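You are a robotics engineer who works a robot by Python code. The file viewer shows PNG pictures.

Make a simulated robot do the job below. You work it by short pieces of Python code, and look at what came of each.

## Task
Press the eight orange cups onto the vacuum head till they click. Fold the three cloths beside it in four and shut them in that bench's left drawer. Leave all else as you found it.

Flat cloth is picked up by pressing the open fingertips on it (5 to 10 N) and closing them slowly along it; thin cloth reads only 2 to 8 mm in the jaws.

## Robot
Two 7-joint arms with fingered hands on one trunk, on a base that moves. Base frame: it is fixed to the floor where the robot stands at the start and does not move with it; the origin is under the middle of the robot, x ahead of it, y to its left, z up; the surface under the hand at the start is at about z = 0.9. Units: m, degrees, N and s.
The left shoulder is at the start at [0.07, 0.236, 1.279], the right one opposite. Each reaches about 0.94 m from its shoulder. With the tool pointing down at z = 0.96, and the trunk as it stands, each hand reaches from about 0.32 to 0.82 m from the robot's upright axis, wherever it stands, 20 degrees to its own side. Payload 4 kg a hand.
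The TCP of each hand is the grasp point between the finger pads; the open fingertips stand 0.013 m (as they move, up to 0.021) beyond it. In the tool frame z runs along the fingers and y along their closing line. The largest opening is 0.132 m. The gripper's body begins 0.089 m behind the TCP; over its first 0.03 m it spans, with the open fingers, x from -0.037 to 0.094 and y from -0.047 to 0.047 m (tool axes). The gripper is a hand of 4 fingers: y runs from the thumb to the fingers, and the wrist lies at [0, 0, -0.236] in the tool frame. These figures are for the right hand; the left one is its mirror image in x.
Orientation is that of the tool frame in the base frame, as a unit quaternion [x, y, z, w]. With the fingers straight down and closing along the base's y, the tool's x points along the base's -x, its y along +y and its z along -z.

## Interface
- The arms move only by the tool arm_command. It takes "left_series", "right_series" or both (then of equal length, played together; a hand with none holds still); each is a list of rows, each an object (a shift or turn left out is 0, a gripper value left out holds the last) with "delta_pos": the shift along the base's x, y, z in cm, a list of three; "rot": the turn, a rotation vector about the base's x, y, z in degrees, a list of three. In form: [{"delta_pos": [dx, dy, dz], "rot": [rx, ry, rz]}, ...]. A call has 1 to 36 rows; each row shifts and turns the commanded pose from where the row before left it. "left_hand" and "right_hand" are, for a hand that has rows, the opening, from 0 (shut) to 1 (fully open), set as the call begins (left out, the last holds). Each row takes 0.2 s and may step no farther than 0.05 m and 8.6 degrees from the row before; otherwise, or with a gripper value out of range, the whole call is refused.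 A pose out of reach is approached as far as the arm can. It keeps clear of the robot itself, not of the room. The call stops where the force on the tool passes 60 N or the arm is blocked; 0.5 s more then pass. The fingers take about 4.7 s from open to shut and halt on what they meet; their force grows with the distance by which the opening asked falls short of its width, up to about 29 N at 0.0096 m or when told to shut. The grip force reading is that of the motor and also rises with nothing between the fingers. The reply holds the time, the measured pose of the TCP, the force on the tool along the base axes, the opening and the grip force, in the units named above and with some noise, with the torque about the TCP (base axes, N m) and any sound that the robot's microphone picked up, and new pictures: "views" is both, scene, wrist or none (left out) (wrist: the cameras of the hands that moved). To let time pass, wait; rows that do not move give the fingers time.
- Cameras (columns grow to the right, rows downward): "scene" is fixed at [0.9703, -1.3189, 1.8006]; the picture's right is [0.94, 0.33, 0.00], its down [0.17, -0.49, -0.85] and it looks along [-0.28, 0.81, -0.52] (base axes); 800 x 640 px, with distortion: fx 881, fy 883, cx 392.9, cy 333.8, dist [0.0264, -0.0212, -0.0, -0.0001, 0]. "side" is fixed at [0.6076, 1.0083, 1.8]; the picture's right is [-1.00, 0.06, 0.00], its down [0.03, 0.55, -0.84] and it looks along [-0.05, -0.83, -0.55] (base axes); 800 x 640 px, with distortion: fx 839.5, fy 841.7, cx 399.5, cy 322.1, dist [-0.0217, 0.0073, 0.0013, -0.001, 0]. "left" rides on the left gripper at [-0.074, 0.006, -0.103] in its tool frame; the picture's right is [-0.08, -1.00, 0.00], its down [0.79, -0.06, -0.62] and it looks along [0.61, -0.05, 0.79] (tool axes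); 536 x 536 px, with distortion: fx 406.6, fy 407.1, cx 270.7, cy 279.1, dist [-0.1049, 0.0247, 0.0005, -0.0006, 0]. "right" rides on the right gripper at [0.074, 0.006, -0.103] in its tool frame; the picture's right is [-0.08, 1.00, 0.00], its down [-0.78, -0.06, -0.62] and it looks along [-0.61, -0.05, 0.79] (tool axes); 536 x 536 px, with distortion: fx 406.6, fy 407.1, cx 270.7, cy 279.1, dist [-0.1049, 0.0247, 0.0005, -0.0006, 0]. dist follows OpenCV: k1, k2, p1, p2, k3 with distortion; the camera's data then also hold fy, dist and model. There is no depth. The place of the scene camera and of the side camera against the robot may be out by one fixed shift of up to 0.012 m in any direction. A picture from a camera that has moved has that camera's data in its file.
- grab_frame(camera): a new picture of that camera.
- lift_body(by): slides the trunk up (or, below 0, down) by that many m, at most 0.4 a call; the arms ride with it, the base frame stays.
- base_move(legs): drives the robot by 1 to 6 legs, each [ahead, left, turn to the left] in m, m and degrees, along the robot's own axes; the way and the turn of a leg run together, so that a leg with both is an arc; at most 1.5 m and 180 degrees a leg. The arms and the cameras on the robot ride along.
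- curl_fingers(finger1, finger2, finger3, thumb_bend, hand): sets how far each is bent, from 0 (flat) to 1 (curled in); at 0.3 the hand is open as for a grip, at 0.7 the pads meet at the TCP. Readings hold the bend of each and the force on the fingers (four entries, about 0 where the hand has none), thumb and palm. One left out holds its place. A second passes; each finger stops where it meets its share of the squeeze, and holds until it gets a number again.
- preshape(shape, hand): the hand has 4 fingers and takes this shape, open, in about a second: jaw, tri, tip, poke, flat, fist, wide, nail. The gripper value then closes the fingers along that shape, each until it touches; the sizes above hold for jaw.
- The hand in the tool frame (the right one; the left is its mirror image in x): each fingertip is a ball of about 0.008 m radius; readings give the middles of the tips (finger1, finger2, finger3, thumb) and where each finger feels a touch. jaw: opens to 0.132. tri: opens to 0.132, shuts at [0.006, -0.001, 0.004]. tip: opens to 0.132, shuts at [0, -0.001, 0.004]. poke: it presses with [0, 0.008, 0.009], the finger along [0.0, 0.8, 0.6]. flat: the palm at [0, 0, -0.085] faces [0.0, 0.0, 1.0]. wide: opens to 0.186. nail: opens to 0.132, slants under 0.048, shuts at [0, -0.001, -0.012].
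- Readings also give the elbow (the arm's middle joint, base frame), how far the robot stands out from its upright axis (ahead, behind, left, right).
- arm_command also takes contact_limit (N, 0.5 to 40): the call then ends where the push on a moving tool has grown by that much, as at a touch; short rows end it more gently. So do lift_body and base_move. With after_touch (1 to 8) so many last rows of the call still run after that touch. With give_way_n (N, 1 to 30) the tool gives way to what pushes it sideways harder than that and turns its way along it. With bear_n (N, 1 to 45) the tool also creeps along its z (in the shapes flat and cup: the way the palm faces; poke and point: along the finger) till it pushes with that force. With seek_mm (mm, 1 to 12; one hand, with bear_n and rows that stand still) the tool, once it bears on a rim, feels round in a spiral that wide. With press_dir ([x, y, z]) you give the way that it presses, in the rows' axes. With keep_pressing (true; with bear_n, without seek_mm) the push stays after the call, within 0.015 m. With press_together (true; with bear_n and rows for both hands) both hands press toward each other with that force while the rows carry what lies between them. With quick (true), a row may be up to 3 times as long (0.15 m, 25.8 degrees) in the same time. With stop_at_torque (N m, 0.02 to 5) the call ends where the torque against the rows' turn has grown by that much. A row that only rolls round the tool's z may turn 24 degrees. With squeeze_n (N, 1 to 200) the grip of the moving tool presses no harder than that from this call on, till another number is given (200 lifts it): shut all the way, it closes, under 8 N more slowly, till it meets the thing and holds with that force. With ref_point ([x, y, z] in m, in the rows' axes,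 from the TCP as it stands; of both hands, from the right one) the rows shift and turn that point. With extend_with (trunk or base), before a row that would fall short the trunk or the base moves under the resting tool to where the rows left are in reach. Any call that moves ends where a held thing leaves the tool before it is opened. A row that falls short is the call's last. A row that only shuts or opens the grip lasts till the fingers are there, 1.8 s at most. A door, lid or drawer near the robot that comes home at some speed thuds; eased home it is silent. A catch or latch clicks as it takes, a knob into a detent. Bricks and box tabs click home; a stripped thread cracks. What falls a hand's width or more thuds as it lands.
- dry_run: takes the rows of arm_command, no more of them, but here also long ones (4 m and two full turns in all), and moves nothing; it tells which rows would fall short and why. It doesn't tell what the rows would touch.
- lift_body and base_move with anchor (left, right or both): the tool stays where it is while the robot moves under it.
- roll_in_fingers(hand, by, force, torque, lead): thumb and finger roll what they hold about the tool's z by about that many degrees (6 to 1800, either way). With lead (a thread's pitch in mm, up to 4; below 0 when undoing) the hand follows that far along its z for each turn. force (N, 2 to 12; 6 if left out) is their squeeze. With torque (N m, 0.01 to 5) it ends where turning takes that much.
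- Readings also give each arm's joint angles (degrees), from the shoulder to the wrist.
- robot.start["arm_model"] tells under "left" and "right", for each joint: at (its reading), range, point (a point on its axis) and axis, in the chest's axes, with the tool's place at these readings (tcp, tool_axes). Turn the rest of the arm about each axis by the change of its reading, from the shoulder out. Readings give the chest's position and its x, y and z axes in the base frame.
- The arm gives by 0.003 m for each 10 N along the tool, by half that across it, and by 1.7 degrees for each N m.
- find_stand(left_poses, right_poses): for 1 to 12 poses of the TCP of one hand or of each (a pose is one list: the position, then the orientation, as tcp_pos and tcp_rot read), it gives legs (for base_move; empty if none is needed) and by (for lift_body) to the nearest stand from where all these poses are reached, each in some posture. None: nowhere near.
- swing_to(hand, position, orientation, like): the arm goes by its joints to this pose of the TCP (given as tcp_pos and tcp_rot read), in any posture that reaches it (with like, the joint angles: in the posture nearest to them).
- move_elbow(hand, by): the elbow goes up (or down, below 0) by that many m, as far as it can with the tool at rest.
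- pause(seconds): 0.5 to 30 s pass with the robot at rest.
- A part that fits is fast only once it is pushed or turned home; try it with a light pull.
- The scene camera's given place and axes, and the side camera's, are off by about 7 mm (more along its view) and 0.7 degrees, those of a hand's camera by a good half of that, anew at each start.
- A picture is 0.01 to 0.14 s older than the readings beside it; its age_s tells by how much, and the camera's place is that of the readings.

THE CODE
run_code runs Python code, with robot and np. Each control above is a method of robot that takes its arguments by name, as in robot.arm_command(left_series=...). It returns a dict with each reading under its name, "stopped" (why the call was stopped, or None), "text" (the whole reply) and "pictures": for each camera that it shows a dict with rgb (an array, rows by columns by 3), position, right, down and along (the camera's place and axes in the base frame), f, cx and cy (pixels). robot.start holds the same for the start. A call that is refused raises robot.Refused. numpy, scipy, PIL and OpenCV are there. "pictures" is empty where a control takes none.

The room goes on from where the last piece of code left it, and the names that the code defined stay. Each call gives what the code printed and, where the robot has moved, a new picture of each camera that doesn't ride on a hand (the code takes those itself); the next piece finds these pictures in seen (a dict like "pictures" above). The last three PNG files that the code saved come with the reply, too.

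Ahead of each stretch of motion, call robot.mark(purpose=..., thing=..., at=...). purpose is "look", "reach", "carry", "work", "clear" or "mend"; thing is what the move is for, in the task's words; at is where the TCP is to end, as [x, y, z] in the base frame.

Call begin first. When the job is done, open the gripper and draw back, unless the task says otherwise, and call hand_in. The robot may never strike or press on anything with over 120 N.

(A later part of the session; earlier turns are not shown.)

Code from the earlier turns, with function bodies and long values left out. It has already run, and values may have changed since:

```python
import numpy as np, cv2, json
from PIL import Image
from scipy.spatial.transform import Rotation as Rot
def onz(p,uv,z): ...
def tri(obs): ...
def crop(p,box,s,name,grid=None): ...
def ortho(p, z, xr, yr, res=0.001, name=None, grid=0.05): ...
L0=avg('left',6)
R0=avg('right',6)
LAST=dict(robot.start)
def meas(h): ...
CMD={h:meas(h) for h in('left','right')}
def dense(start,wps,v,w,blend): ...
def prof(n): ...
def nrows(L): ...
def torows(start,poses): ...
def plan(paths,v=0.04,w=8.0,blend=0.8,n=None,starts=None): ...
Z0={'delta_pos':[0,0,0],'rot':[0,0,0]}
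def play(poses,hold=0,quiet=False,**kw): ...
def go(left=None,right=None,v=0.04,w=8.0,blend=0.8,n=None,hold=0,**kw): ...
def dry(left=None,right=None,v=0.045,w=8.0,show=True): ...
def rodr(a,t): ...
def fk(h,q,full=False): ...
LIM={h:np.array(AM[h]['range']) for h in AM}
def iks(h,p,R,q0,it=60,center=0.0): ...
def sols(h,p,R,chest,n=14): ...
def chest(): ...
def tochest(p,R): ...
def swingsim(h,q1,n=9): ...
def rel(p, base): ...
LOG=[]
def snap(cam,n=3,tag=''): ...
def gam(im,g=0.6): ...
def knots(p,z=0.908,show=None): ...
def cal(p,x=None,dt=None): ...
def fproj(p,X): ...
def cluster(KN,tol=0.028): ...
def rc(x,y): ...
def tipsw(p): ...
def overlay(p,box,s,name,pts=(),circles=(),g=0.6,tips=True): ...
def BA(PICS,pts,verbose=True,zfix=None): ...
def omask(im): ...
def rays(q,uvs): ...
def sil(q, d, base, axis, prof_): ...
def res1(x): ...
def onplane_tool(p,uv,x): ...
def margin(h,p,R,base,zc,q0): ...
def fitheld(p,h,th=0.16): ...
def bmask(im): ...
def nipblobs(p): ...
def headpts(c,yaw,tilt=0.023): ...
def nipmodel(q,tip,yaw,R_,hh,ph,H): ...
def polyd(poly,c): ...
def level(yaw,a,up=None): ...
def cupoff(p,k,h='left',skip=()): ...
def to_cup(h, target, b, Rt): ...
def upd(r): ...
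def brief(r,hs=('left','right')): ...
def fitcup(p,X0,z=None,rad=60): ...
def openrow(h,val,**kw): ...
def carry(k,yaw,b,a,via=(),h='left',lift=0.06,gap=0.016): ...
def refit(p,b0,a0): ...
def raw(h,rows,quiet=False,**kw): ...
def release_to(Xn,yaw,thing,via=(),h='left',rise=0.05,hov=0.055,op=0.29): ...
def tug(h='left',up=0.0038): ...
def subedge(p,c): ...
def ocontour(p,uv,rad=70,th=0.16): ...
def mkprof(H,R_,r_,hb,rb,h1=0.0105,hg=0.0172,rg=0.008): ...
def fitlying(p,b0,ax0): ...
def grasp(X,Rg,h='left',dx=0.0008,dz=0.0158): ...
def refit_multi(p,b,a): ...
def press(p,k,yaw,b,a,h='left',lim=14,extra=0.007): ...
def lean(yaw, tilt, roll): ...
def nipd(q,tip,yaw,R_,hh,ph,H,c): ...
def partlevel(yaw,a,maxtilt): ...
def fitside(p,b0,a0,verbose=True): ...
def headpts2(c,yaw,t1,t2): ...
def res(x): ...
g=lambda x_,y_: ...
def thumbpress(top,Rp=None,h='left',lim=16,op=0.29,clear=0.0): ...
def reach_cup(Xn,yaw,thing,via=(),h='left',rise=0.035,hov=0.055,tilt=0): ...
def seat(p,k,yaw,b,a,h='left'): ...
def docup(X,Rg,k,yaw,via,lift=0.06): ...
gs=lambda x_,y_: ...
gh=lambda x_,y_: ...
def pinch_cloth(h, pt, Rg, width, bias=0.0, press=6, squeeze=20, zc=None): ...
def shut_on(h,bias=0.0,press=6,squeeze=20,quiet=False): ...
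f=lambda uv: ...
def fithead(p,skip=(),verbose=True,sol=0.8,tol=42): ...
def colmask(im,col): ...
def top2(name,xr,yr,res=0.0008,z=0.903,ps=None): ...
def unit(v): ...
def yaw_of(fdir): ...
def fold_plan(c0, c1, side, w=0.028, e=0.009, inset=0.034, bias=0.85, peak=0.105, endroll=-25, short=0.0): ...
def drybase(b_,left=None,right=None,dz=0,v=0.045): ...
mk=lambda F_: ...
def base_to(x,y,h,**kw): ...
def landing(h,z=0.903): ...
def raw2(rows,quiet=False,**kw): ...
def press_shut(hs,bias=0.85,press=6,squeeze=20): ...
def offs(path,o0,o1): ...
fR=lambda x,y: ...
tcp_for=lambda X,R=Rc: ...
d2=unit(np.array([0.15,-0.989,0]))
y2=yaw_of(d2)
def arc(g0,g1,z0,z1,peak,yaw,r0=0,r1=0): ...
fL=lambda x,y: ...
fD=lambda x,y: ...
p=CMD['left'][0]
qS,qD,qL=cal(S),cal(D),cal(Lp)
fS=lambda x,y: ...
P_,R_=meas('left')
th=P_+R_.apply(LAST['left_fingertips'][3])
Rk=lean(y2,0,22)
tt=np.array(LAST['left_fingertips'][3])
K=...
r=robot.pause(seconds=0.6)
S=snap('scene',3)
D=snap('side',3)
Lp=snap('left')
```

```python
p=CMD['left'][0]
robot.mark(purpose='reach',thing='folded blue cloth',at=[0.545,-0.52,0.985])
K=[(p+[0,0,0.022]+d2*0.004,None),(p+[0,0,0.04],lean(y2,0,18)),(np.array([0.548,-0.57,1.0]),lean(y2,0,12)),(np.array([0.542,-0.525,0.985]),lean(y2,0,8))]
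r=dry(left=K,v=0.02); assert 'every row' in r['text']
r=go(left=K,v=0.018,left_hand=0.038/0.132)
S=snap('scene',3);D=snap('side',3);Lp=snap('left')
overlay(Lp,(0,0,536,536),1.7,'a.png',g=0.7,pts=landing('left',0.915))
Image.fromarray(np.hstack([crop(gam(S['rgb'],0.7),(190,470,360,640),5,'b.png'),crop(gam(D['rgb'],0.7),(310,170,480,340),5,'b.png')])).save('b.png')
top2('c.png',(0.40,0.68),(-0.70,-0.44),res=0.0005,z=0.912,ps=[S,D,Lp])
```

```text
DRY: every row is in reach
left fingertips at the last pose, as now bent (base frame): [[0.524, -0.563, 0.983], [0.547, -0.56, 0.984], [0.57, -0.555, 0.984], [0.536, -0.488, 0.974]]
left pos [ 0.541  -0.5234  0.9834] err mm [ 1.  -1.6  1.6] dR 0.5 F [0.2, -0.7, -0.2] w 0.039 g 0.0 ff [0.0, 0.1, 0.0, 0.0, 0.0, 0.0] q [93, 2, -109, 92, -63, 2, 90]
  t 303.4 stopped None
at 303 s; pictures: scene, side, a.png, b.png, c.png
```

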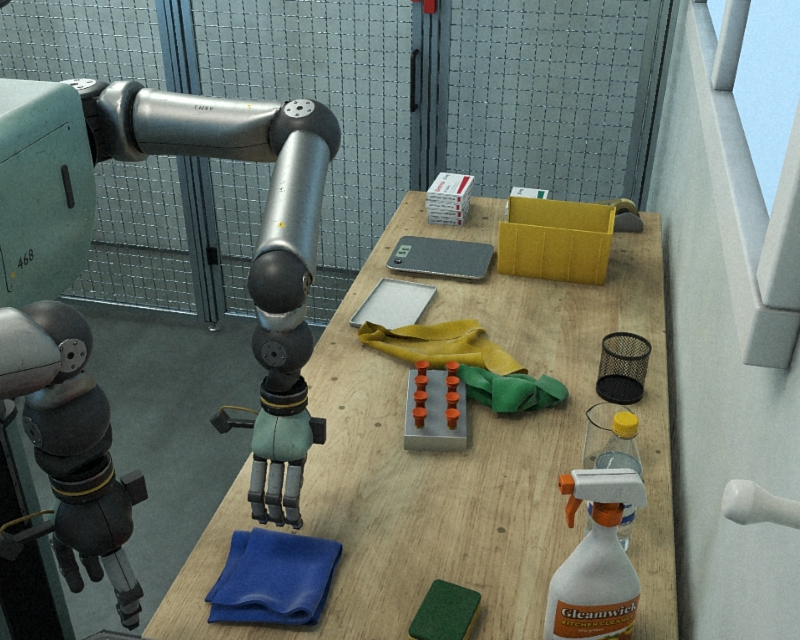

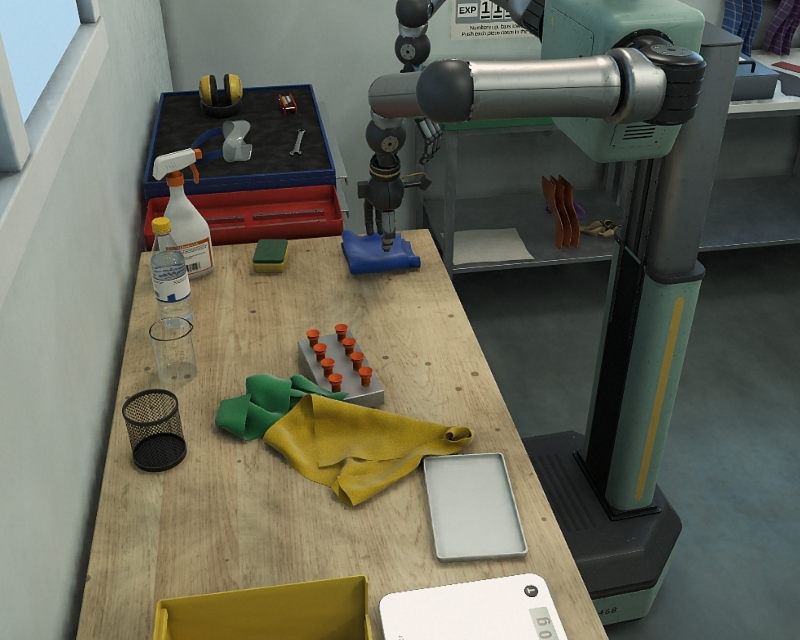

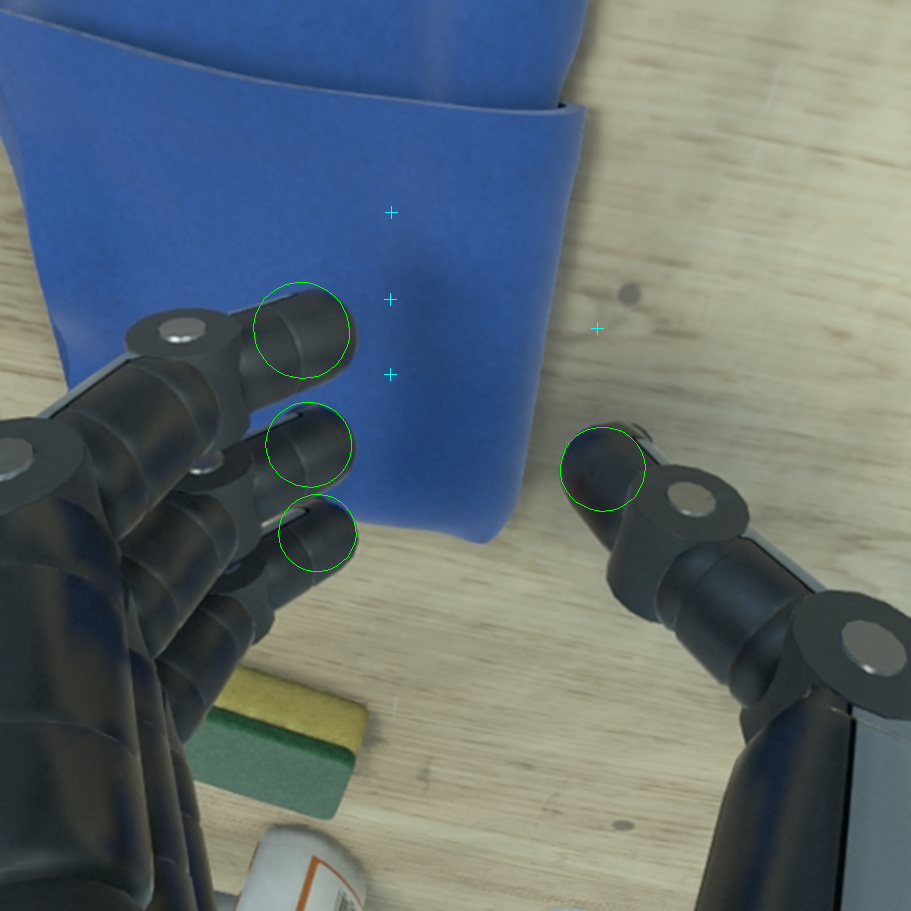

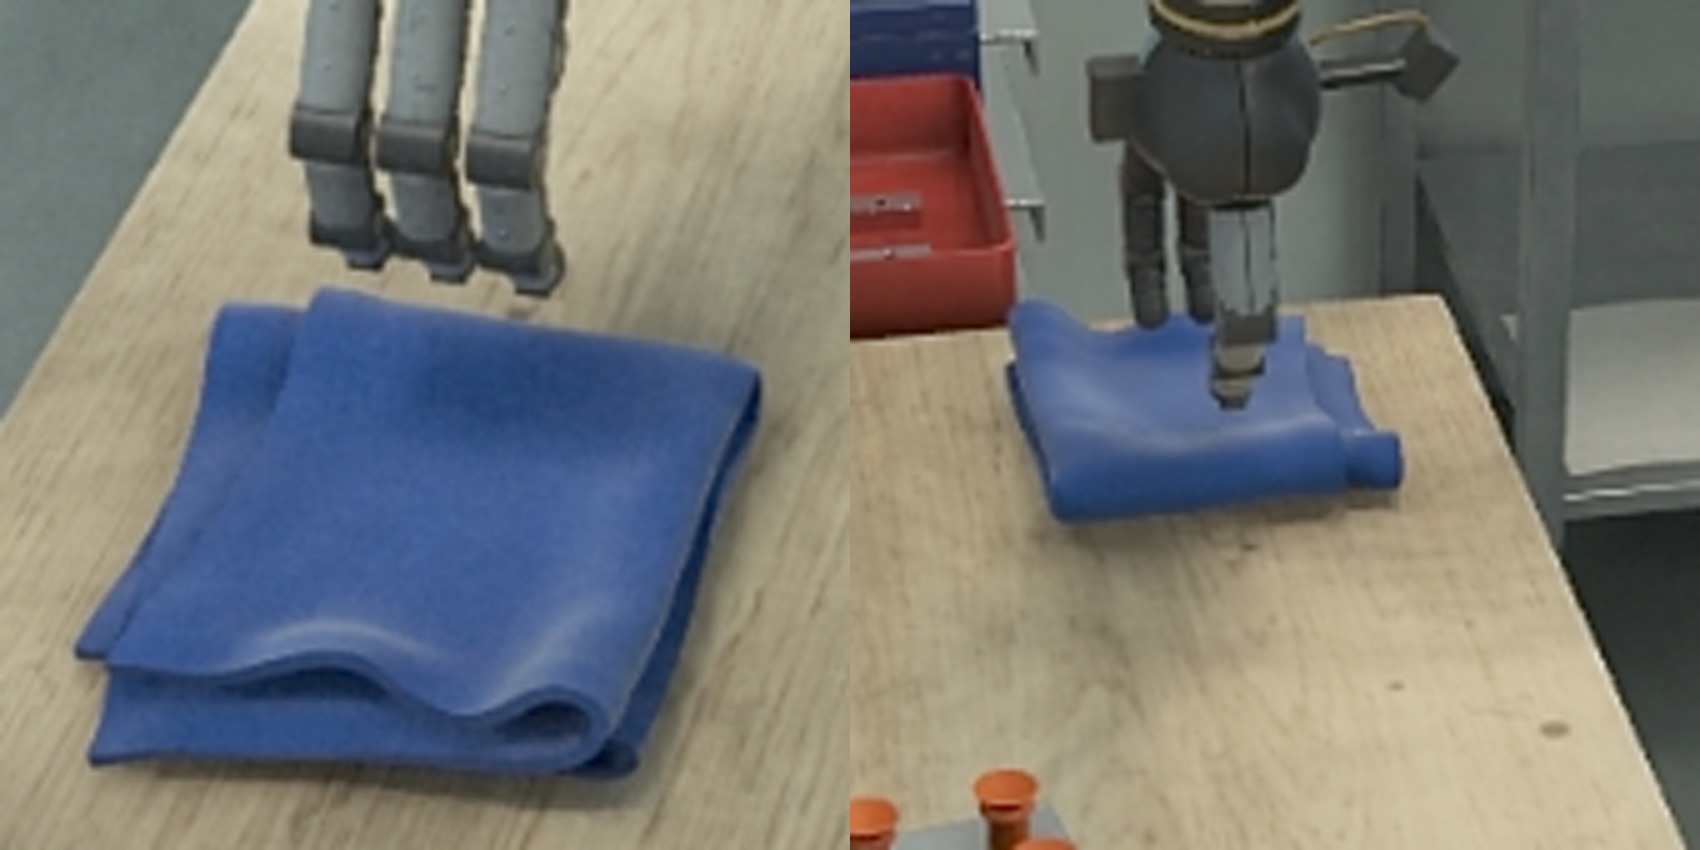

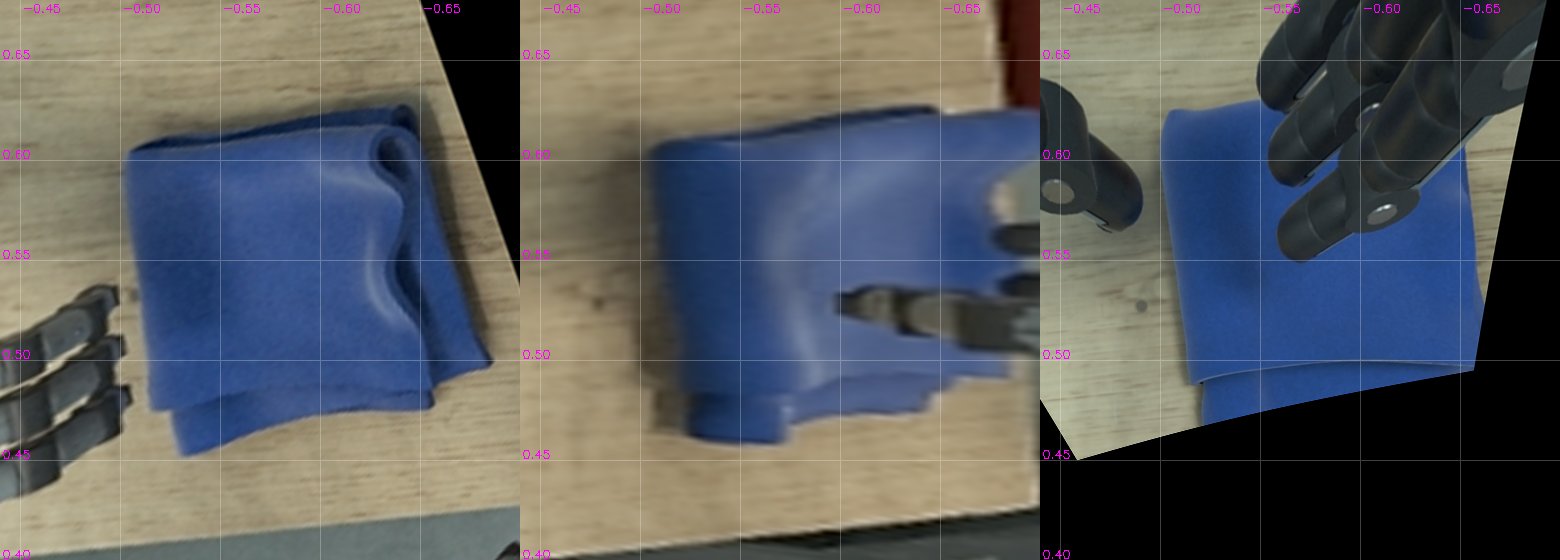

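```python
D=snap('side',8); S=snap('scene',8)
crop(gam(D['rgb'],0.55),(520,440,700,640),5,'a.png',20)
crop(gam(S['rgb'],0.55),(280,180,440,400),4,'b.png',20)
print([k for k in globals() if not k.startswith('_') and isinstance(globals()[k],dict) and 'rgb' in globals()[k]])
print(len(LOG),[(i,p['cam'],np.round(p['position'],2).tolist(),np.round(p['along'],2).tolist()) for i,p in enumerate(LOG) if p['cam'] in('left','right') and p['position'][0]<0.37][:40])
```

```text
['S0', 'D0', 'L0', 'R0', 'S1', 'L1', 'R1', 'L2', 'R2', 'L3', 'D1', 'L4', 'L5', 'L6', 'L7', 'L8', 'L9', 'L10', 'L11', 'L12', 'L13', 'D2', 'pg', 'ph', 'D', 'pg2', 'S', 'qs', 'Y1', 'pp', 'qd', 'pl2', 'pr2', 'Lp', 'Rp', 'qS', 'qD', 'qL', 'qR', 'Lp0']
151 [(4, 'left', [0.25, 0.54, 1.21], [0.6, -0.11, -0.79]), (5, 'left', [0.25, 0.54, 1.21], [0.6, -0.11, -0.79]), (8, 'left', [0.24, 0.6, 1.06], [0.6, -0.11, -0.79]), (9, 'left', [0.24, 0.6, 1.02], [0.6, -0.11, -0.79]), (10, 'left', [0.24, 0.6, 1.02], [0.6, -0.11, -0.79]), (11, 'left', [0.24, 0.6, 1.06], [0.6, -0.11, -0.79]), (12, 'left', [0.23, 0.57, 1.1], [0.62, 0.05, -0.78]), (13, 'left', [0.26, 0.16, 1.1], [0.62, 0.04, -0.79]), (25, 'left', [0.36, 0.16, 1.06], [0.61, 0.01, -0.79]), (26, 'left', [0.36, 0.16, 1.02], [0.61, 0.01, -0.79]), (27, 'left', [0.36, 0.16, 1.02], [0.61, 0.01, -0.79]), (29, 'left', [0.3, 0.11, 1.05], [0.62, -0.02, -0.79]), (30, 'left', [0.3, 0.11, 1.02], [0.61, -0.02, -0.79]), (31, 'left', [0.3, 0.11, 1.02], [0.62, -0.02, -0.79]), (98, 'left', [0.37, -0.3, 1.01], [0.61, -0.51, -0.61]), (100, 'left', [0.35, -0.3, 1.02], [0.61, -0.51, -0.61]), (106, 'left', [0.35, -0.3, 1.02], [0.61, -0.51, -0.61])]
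at 303 s; pictures: a.png, b.png
```

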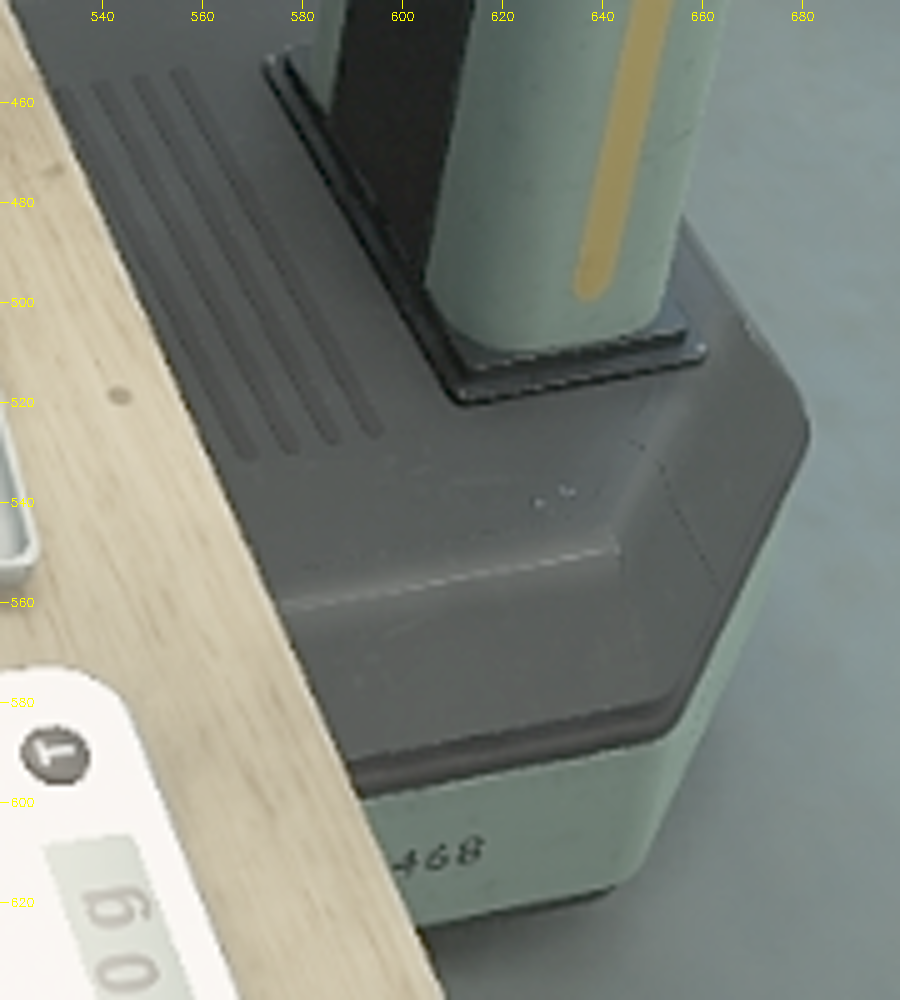

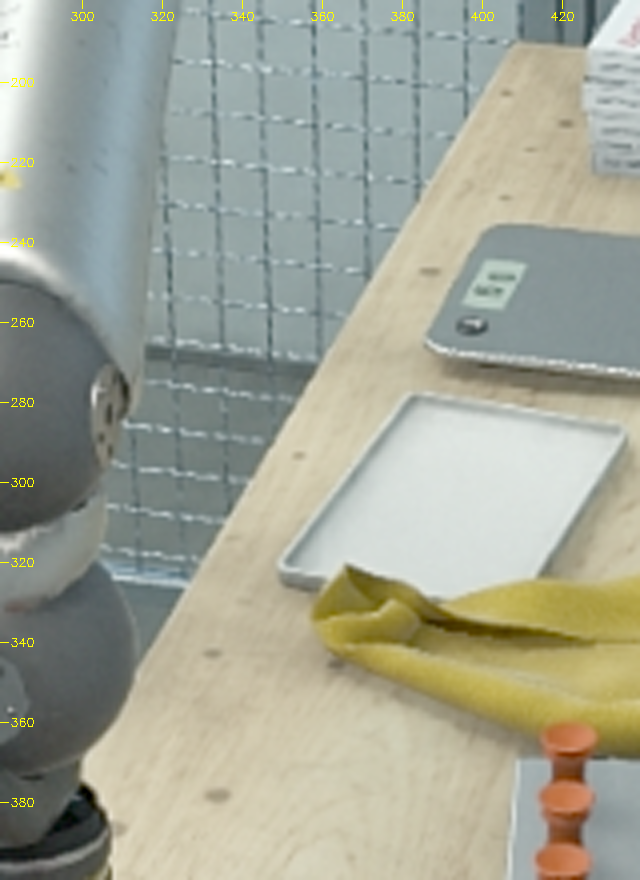

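```python
ims=[gam(LOG[i]['rgb'],0.55) for i in (4,8,12,13)]+[gam(L0['rgb'],0.55),gam(R0['rgb'],0.55)]
Image.fromarray(np.vstack([np.hstack(ims[:3]),np.hstack(ims[3:])])).save('a.png')
print(L0['position'],R0['position'],L0['along'],R0['along'])
```

```text
[0.5602 0.0246 1.228 ] [ 0.4404 -0.4086  1.1998] [-0.6116 -0.0496 -0.7896] [ 0.6073 -0.0523 -0.7927]
at 303 s; pictures: a.png
```

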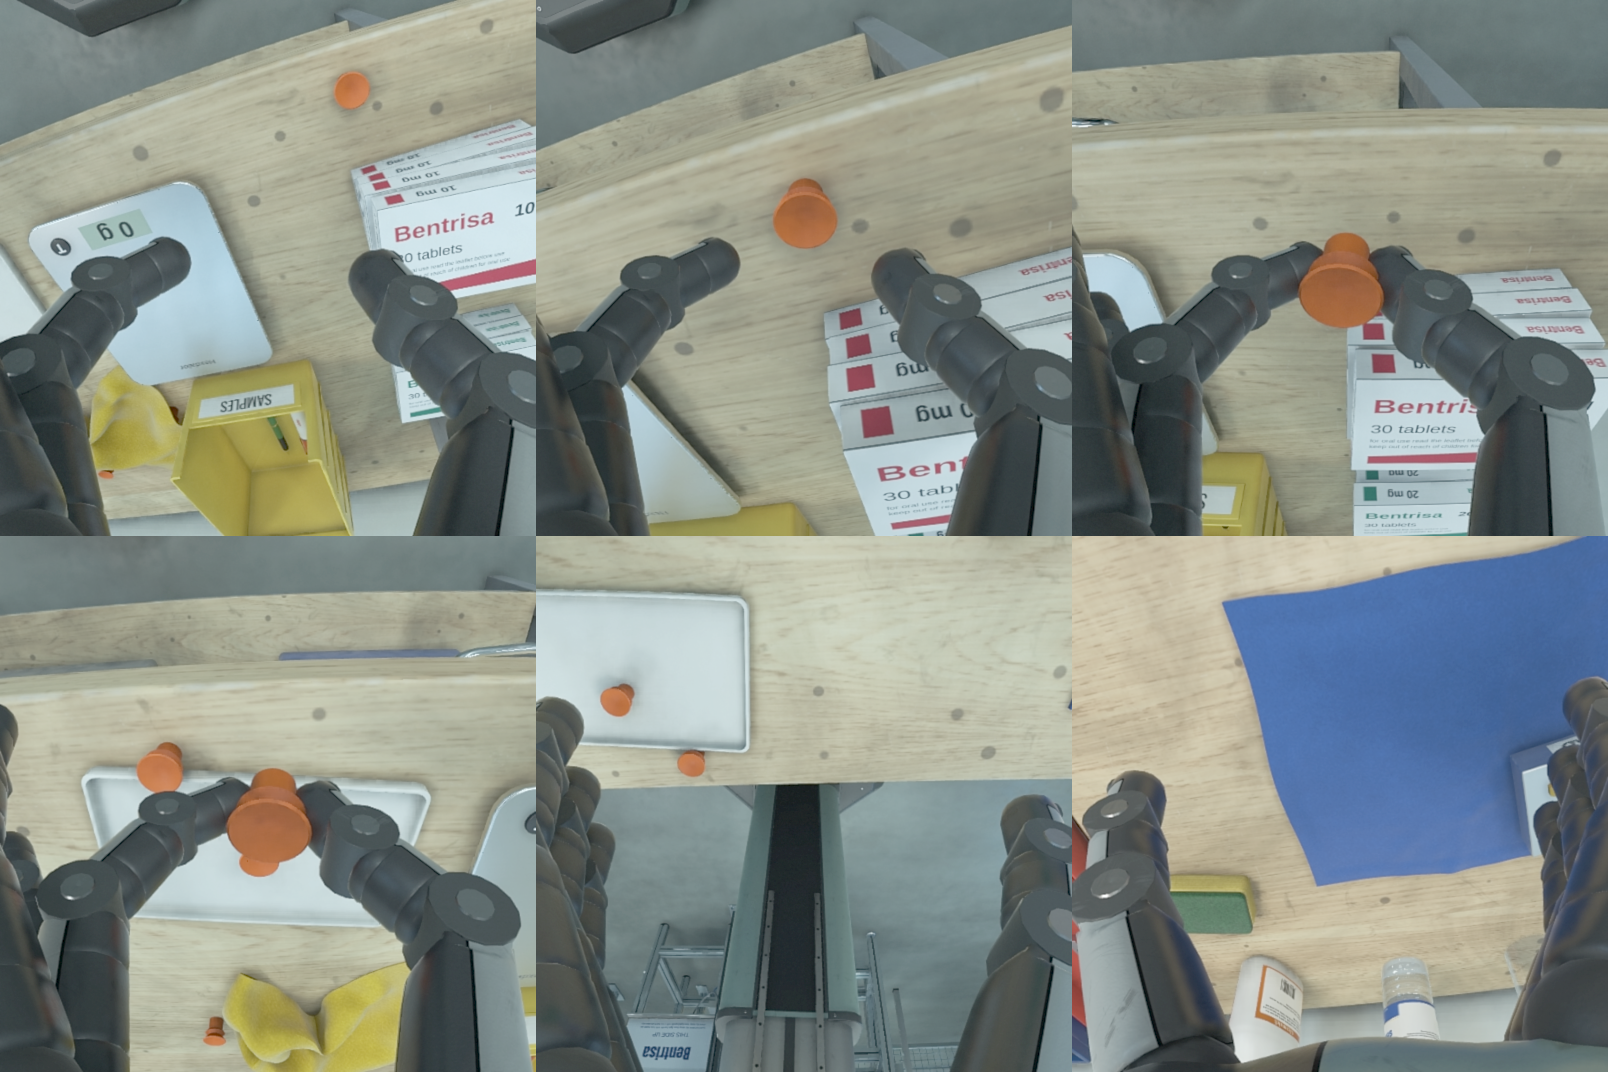

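```python
a=crop(gam(LOG[13]['rgb'],0.55),(0,60,536,170),3,'a.png',20); b=crop(gam(LOG[12]['rgb'],0.55),(0,60,536,170),3,'b.png',20)
Image.fromarray(np.vstack([a,b])).save('a.png')
q13=cal(LOG[13]); q12=cal(LOG[12])
for nm,q,uv in[('L front bottom inner corner',q13,(281,117)),('R front',q13,(153,125)),('handle bend',q13,(465,120)),('handle mid',q13,(520,114)),('handle other end',q12,(42,123)),('handle',q12,(10,121))]:
    print(nm,[onz(q,uv,z).round(3).tolist() for z in (0.85,0.8,0.75,0.7)])
print(q13['position'],q12['position'])
```

```text
L front bottom inner corner [[0.331, 0.172, 0.85], [0.346, 0.174, 0.8], [0.36, 0.176, 0.75], [0.374, 0.178, 0.7]]
R front [[0.34, 0.094, 0.85], [0.356, 0.08, 0.8], [0.372, 0.067, 0.75], [0.388, 0.053, 0.7]]
handle bend [[0.324, 0.286, 0.85], [0.337, 0.311, 0.8], [0.349, 0.335, 0.75], [0.362, 0.36, 0.7]]
handle mid [[0.317, 0.32, 0.85], [0.328, 0.352, 0.8], [0.339, 0.383, 0.75], [0.351, 0.414, 0.7]]
handle other end [[0.306, 0.435, 0.85], [0.322, 0.408, 0.8], [0.339, 0.38, 0.75], [0.355, 0.353, 0.7]]
handle [[0.305, 0.414, 0.85], [0.321, 0.383, 0.8], [0.338, 0.351, 0.75], [0.354, 0.32, 0.7]]
[0.26007407 0.16284197 1.10108699] [0.22346115 0.57243637 1.10099435]
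at 303 s; pictures: b.png, a.png
```

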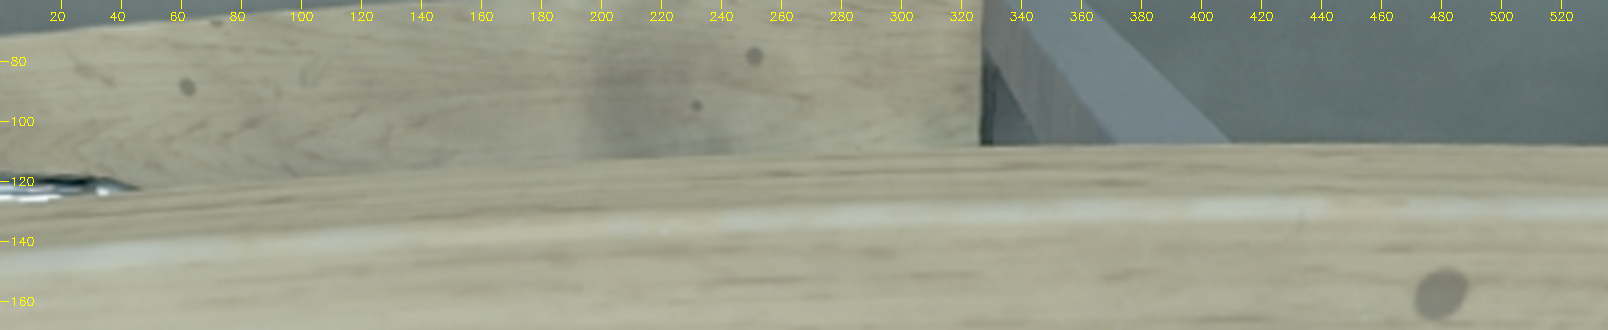

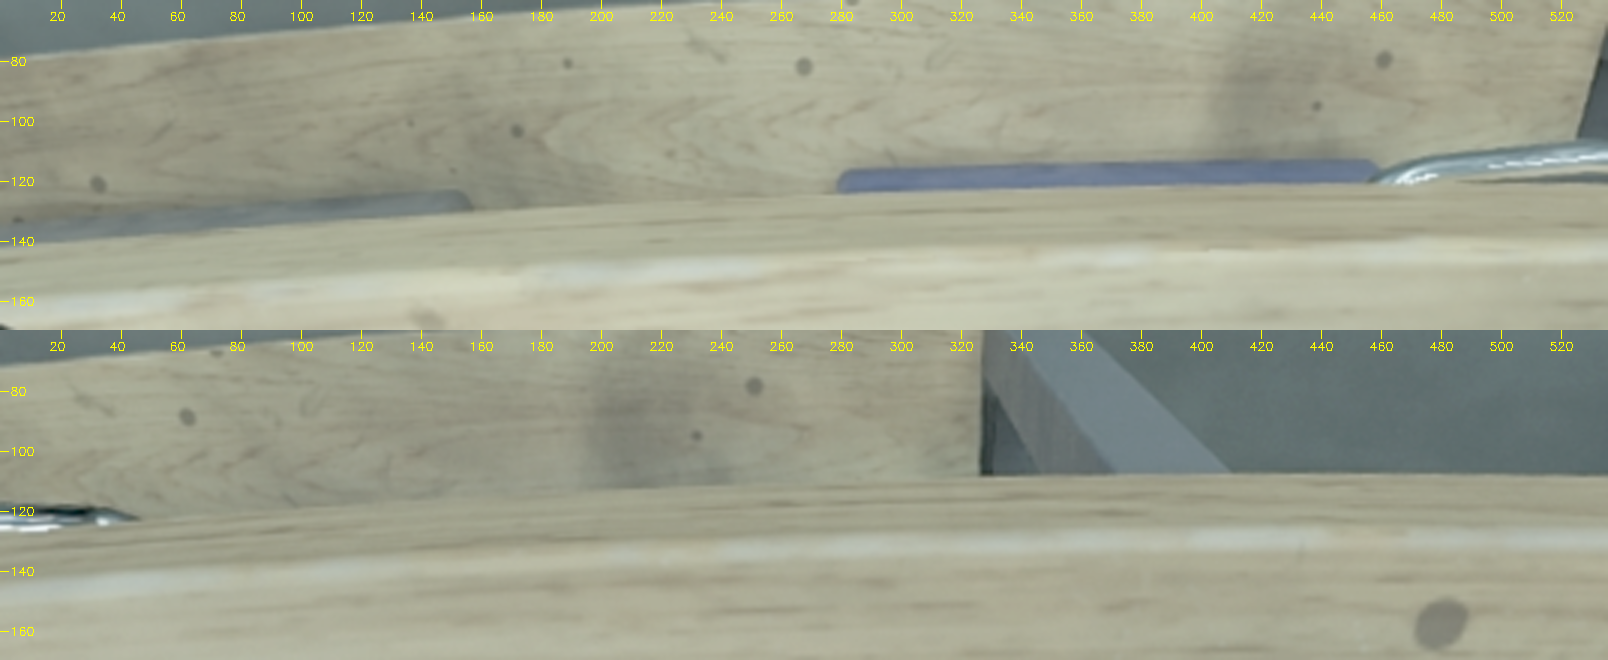

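```python
print(LIM['right'])
Rg=lean(y2-1,0,12); tt=np.array(LAST['left_fingertips'][3])
thb=np.array([0.539,-0.4985,0.9115]); pg=thb-Rg.apply(tt); print(pg,[ (pg+Rg.apply(np.array(t))).round(3) for t in LAST['left_fingertips']])
robot.mark(purpose='reach',thing='folded blue cloth',at=list(pg.round(3)))
r=go(left=[(pg+[0,0,0.03],Rg),(pg+[0,0,0.004],Rg)],v=0.015)
Lp0=snap('left',1)
r=raw2({'left':[Z0]*4},bear_n=6,press_dir=[0,0,-1])
n=8; st_=d2*0.5*LAST['left_width']/2/n*100
r=raw2({'left':[{'delta_pos':list(st_)}]*n+[Z0]*3},bear_n=6,press_dir=[0,0,-1],squeeze_n=20,left_hand=0.0)
Lp1=snap('left',1)
robot.mark(purpose='carry',thing='folded blue cloth',at=[0.5,-0.5,1.1])
p=CMD['left'][0]
r=go(left=[(p+[0,0,0.03]+d2*0.004,None),(p+[0,0,0.075]+d2*0.02,lean(y2,0,6))],v=0.016)
S=snap('scene',3);D=snap('side',3);Lp=snap('left')
Image.fromarray(np.hstack([overlay(q_,(0,0,536,536),1.2,None,g=0.7) for q_ in (Lp0,Lp1,Lp)])).save('a.png')
Image.fromarray(np.hstack([crop(gam(S['rgb'],0.7),(190,470,360,640),5,'b.png'),crop(gam(D['rgb'],0.7),(310,170,480,340),5,'b.png')])).save('b.png')
```

```text
[[ -66.  170.]
 [ -23.  147.]
 [-147.  147.]
 [   2.  144.]
 [ -84.   84.]
 [-115.  115.]
 [-172.  172.]]
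[ 0.54215371 -0.52582851  0.92061793] [array([ 0.523, -0.556,  0.921]), array([ 0.546, -0.553,  0.921]), array([ 0.568, -0.55 ,  0.921]), array([ 0.539, -0.498,  0.912])]
left pos [ 0.5414 -0.5245  0.9236] err mm [ 0.8 -1.3  1. ] dR 0.3 F [0.3, 0.3, 1.3] w 0.039 g 0.0 ff [0.0, 0.0, 0.0, 0.0, 0.0, 0.0] q [86, 4, -112, 88, -56, -2, 83]
  t 304.9 stopped None 
left pos [ 0.5414 -0.5247  0.9207] err mm [0. 0. 0.] dR 0.0 F [0.1, 0.9, 3.1] w 0.0384 g 0.1 ff [0.0, 0.1, 0.0, 0.0, 0.1, 0.1] q [86, 4, -112, 88, -55, -2, 83]
  t 306.2 stopped None 
left pos [ 0.5439 -0.5358  0.9228] err mm [0. 0. 0.] dR 0.0 F [0.1, -2.4, 5.5] w 0.0054 g 19.9 ff [0.1, 0.0, 0.0, 0.0, 0.0, 0.0] q [86, 3, -112, 87, -56, -2, 83]
  t 309.0 stopped None 
left pos [ 0.5457 -0.5538  0.9957] err mm [ 1.2 -1.8  2.1] dR 0.3 F [0.4, -0.2, -0.4] w 0.0048 g 20.3 ff [0.1, 0.1, 0.0, 0.0, 0.1, 0.0] q [93, -4, -106, 84, -68, 4, 90]
  t 310.7 stopped None
at 311 s; pictures: scene, side, a.png, b.png
```

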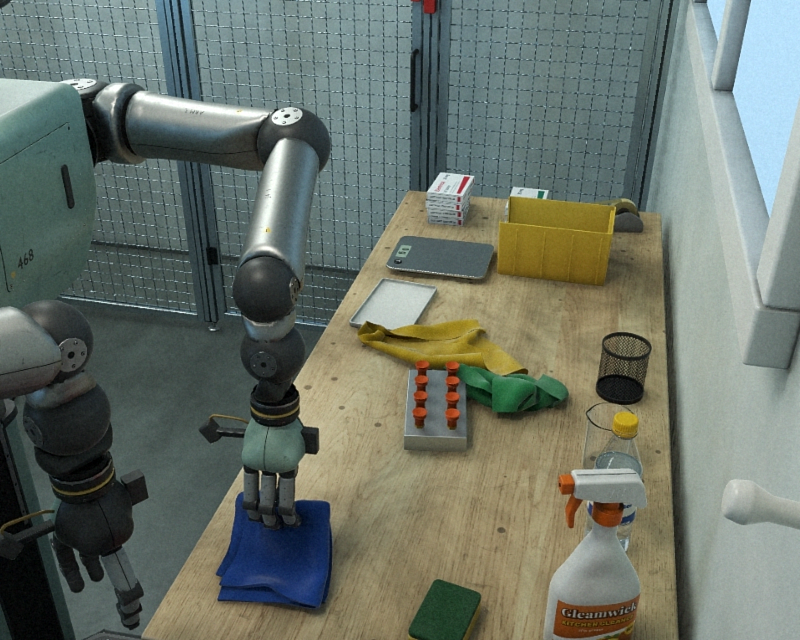

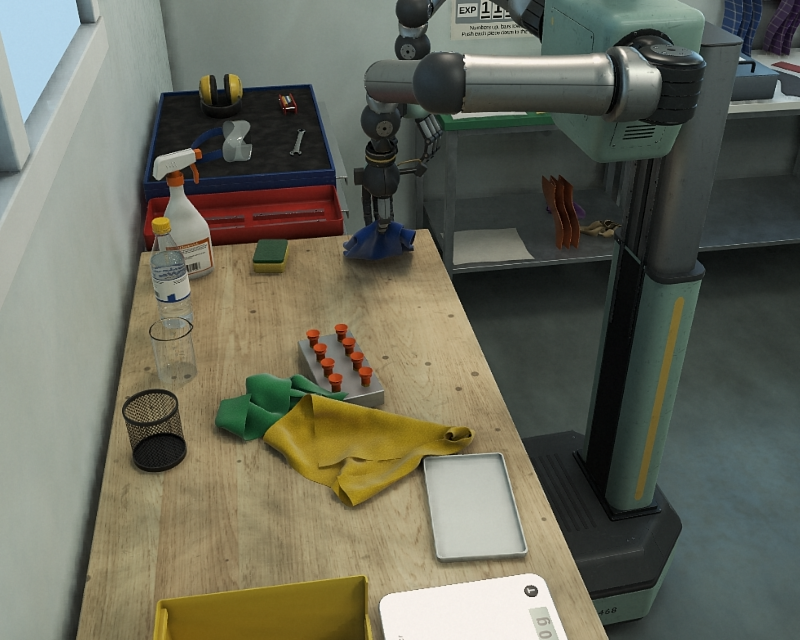

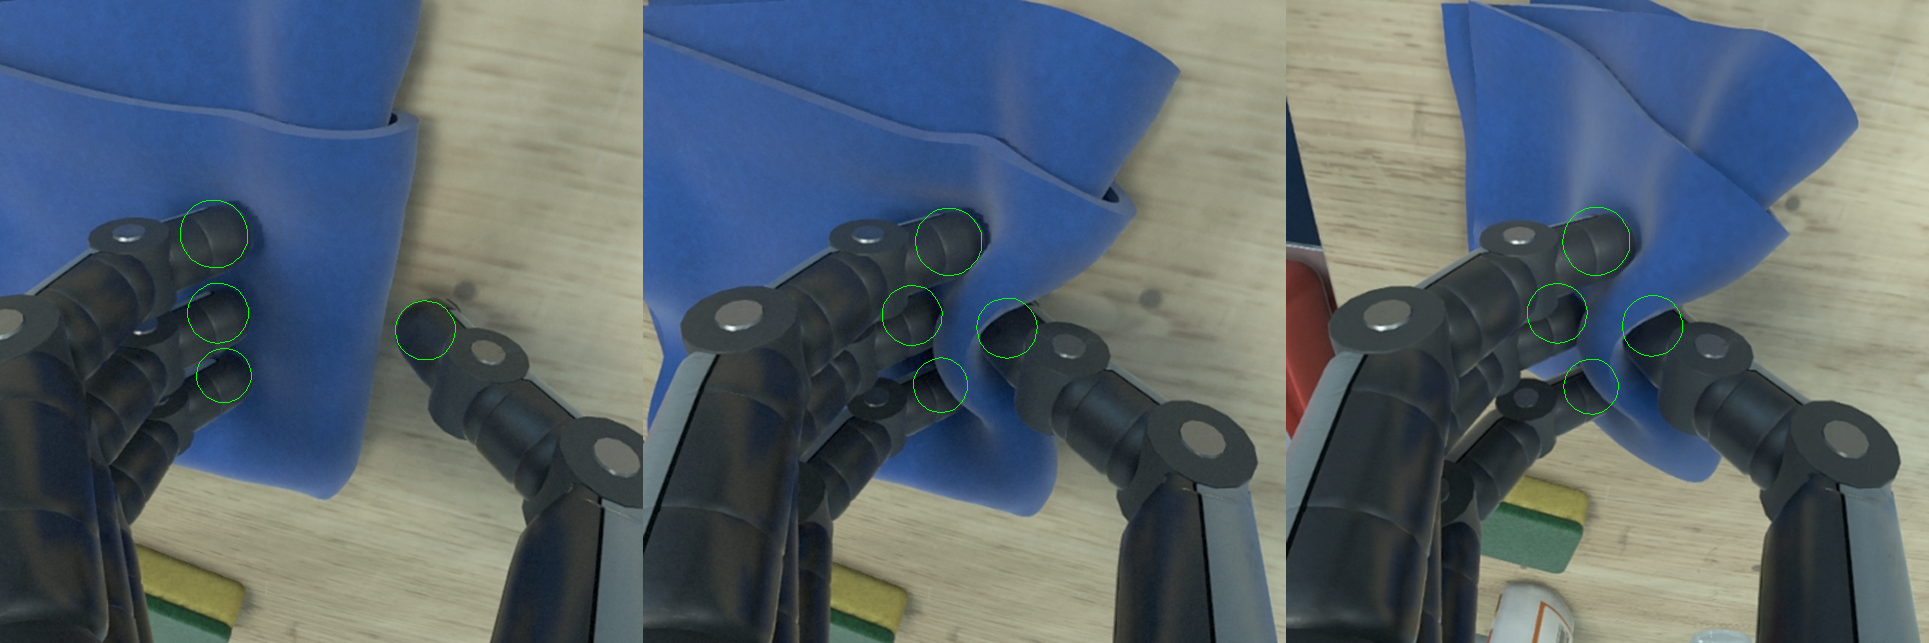

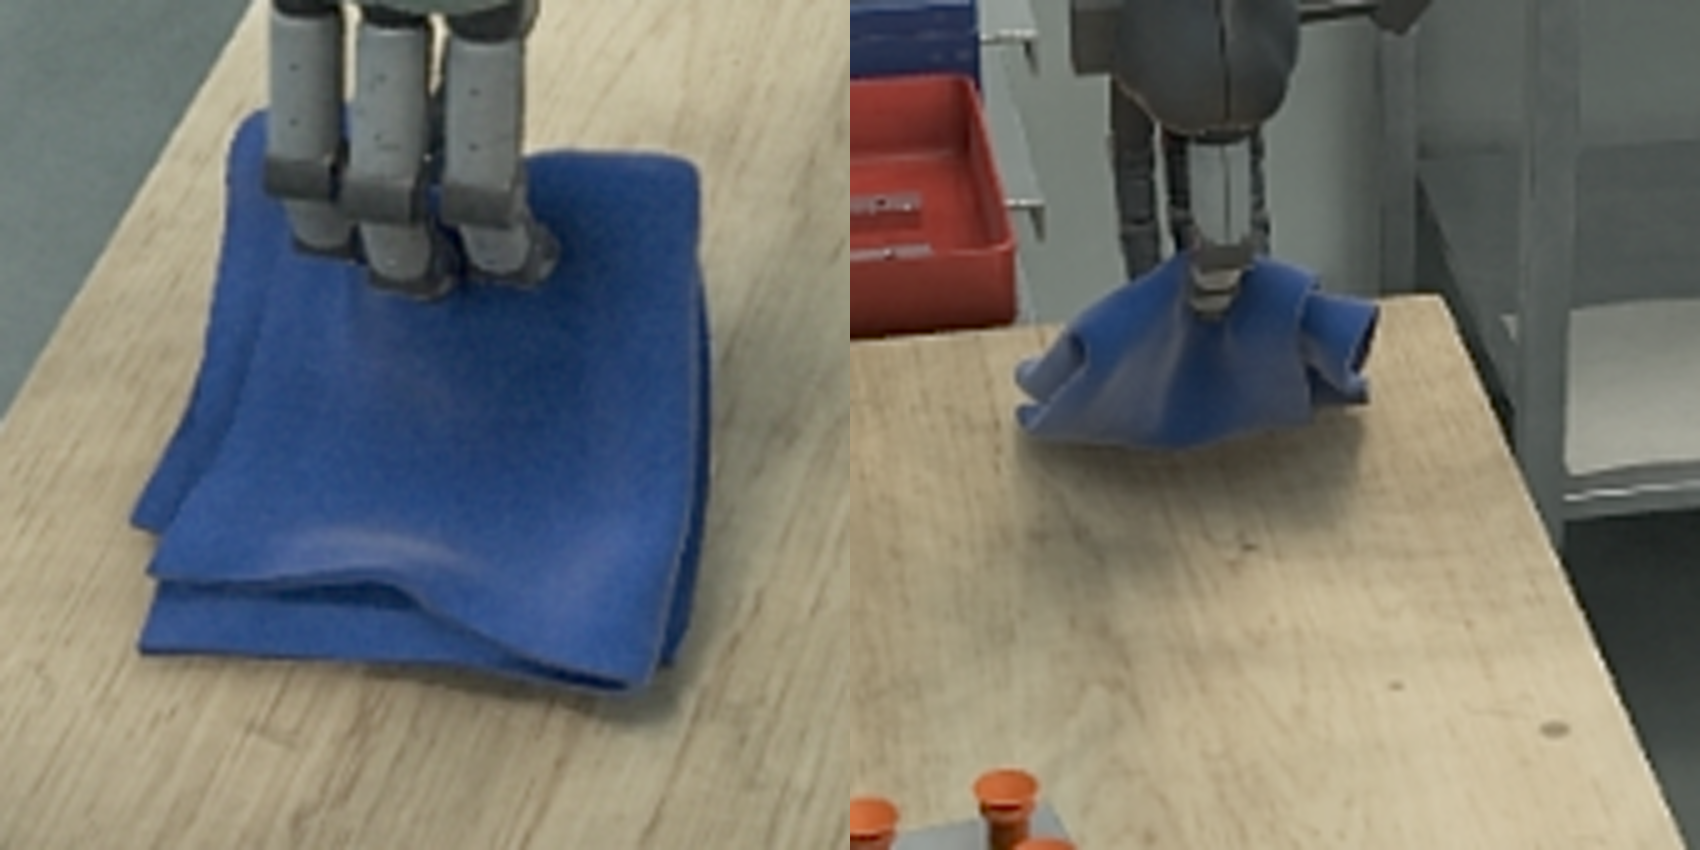

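```python
print(LAST['stands out'],LAST['trunk travel left (down, up)'],LAST['chest position'])
L0['cam']='left'; q0=cal(L0)
for uv in [(128,392),(333,400),(360,455),(195,375),(105,470)]: print(uv,onz(q0,uv,0.0).round(2))
qS=cal(S); qD=cal(D)
for uv in [(215,330),(20,290),(330,332)]: print('fence',uv,onz(qS,uv,0.0).round(2))
Image.fromarray(ortho(dict(q0,rgb=gam(L0['rgb'],0.6)),0.0,(-2.5,0.3),(-1.3,1.3),0.004,None,0.25)).save('a.png')
Hh=np.array([0.325,0.36,0.81]); hb=5.0; fw=np.array([np.cos(np.radians(hb)),np.sin(np.radians(hb)),0]); lf=np.array([-fw[1],fw[0],0])
rng=np.random.default_rng(0)
for nm,Rh in [('thumb top',lean(90+hb,0,-85)),('fingers top',lean(270+hb,0,85))]:
  print(nm,Rh.apply([0,0,1]).round(2),Rh.apply([0,1,0]).round(2))
  for bx in (0.62,0.68):
    for zc in (1.38,1.28):
        b=Hh-fw*bx+lf*0.10; B=(b[0],b[1],hb); best=None
        for k in range(10):
            q=rng.uniform(*LIM['right'].T)*0.6 if k else np.array(LAST['right_joint angles'],float)
            ms=[];qs_=[]
            for s_ in (-0.08,0,-0.12,-0.26):
                m,q=margin('right',Hh+fw*s_,Rh,B,zc,q); ms.append(round(m)); qs_.append(np.round(q).astype(int).tolist())
            if k==0: print('   from now',bx,zc,ms,qs_[0])
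            if best is None or min(ms)>min(best[0]): best=(ms,qs_)
        print('  ',bx,zc,best[0],best[1][1],best[1][3])
```

```text
[0.51, 0.29, 0.3, 0.64] [-0.856, 0.084] [0.0698, -0.5051, 1.3766]
(128, 392) [-1.15  0.61  0.  ]
(333, 400) [-1.13 -0.42  0.  ]
(360, 455) [-1.66 -0.68  0.  ]
(195, 375) [-0.98  0.27  0.  ]
(105, 470) [-2.    0.89  0.  ]
fence (215, 330) [-0.69  1.25  0.  ]
fence (20, 290) [-1.64  1.27  0.  ]
fence (330, 332) [-0.26  1.39  0.  ]
thumb top [ 0.99  0.09 -0.09] [-0.09 -0.01 -1.  ]
   from now 0.62 1.38 [-1, -1, 0, -1] [49, -7, -147, 57, -81, -102, 50]
   0.62 1.38 [22, 27, 24, 18] [13, 4, -58, 46, 53, 8, -140] [-20, 12, -56, 75, 63, 22, -154]
   from now 0.62 1.28 [6, -1, 0, -1] [66, 6, -141, 89, -57, -109, 19]
   0.62 1.28 [14, 23, 11, 3] [15, 18, -69, 77, 59, -13, -149] [-25, 21, -59, 102, 63, 13, -169]
   from now 0.68 1.38 [-1, 10, 11, 20] [60, -4, -147, 67, -49, -95, 18]
   0.68 1.38 [28, 18, 26, 20] [21, -5, -47, 29, 45, 18, -141] [-13, 12, -58, 72, 62, 16, -152]
   from now 0.68 1.28 [0, -1, 3, -1] [69, -2, -147, 78, -68, -97, 35]
   0.68 1.28 [16, 29, 17, 5] [22, 15, -68, 67, 54, -14, -143] [-16, 21, -61, 99, 64, 6, -167]
fingers top [ 0.99  0.09 -0.09] [0.09 0.01 1.  ]
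   from now 0.62 1.38 [16, 27, 31, 30] [10, 11, -77, 56, 68, -4, 44]
   0.62 1.38 [25, 25, 30, 30] [9, 2, -47, 49, 47, 14, 31] [-27, 7, -42, 78, 49, 30, 17]
   from now 0.62 1.28 [22, 36, 34, 32] [3, 20, -65, 88, 62, -7, 22]
   0.62 1.28 [36, 33, 36, 33] [2, 10, -43, 81, 42, 0, 16] [-33, 16, -48, 103, 51, 18, 6]
   from now 0.68 1.38 [18, 18, 27, 30] [19, 8, -83, 45, 66, -10, 54]
   0.68 1.38 [18, 18, 27, 30] [19, -5, -40, 32, 41, 21, 33] [-20, 7, -43, 76, 48, 24, 18]
   from now 0.68 1.28 [20, 34, 33, 33] [16, 20, -75, 79, 64, -16, 32]
   0.68 1.28 [33, 30, 35, 35] [10, 7, -42, 70, 39, 0, 20] [-25, 15, -46, 101, 49, 12, 7]
at 311 s; pictures: a.png
```

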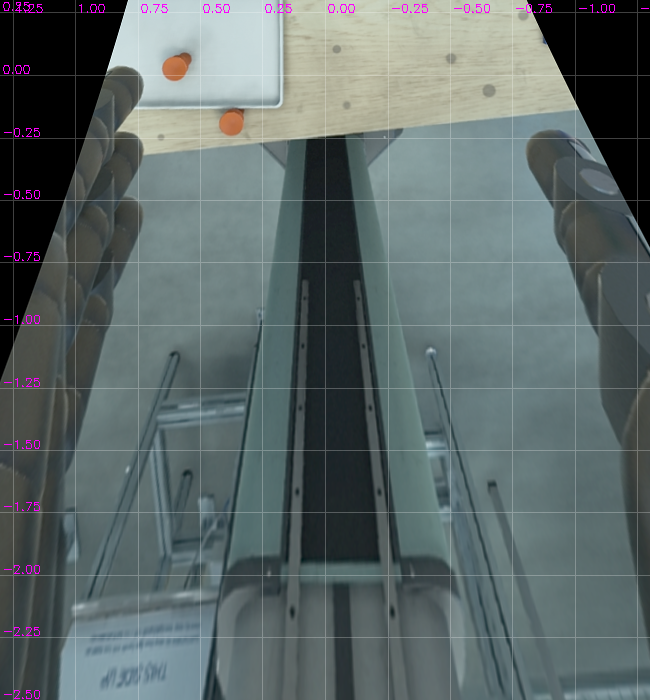

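```python
b=Hh-fw*0.63+lf*0.10; BD=(b[0],b[1],hb); print(BD)
def at_base(pr,B=None):
    B=B or LAST['robot x, y, heading']; return Rot.from_euler('z',B[2],degrees=True).apply(pr)+[B[0],B[1],0]
h0=LAST['robot x, y, heading'][2]
Rh=lean(270+hb,0,85)
CL=[(CMD['left'][0]+[0,0.005,0.07],lean(y2,0,4)),(at_base([0.42,0.10,1.12]),lean(h0+180,0,0)),(at_base([0.38,0.22,1.13]),lean(h0+180,0,0))]
for tl in (-20,20):
    print(tl,lean(h0+5,tl,0).apply([0,0,1]).round(2))
RT=lean(h0+5,-22,0)
if RT.apply([0,0,1])[0]<0: RT=lean(h0+5,22,0)
CR=[(at_base([0.42,-0.27,1.09]),RT)]
r=dry(left=CL,right=CR)
# later rows as they would be from the drawer stand
Rz=Rot.from_euler('z',h0-hb,degrees=True)
pre=[(rel(Hh-fw*0.17+[0,-0.06,0.13],BD),Rz*lean(300,0,55)),(rel(Hh-fw*0.09,BD),Rz*Rh),(rel(Hh,BD),None),(rel(Hh-fw*0.26,BD),None)]
r=dry(right=CR+pre,v=0.05,w=8.5)
# where the handle would show
pw=at_base([0.42,-0.27,1.09],BD); Rw=Rz.inv()*RT; c=Rw.inv().apply(Hh-pw)-[0.074,0.006,-0.103]
A=np.array([[-0.08,1,0],[-0.78,-0.06,-0.62],[-0.61,-0.05,0.79]]); v=A@c; print('handle px',270+406*v[0]/v[2],279+407*v[1]/v[2])
```

```text
(np.float64(-0.31131823407256554), np.float64(0.40471135187814994), 5.0)
-20 [ 0.33  0.08 -0.94]
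20 [-0.33 -0.08 -0.94]
DRY: every row is in reach
left fingertips at the last pose, as now bent (base frame): [[0.385, -0.233, 1.123], [0.409, -0.24, 1.122], [0.43, -0.227, 1.124], [0.405, -0.215, 1.124]]
right fingertips at the last pose, as now bent (base frame): [[0.493, -0.674, 1.075], [0.513, -0.669, 1.085], [0.534, -0.664, 1.093], [0.533, -0.749, 1.086]]
DRY: every row is in reach
right fingertips at the last pose, as now bent (base frame): [[0.452, -0.523, 0.849], [0.454, -0.546, 0.849], [0.458, -0.569, 0.849], [0.446, -0.547, 0.767]]
handle px 412.564248755089 146.46253464817966
at 311 s; pictures: scene, side
```

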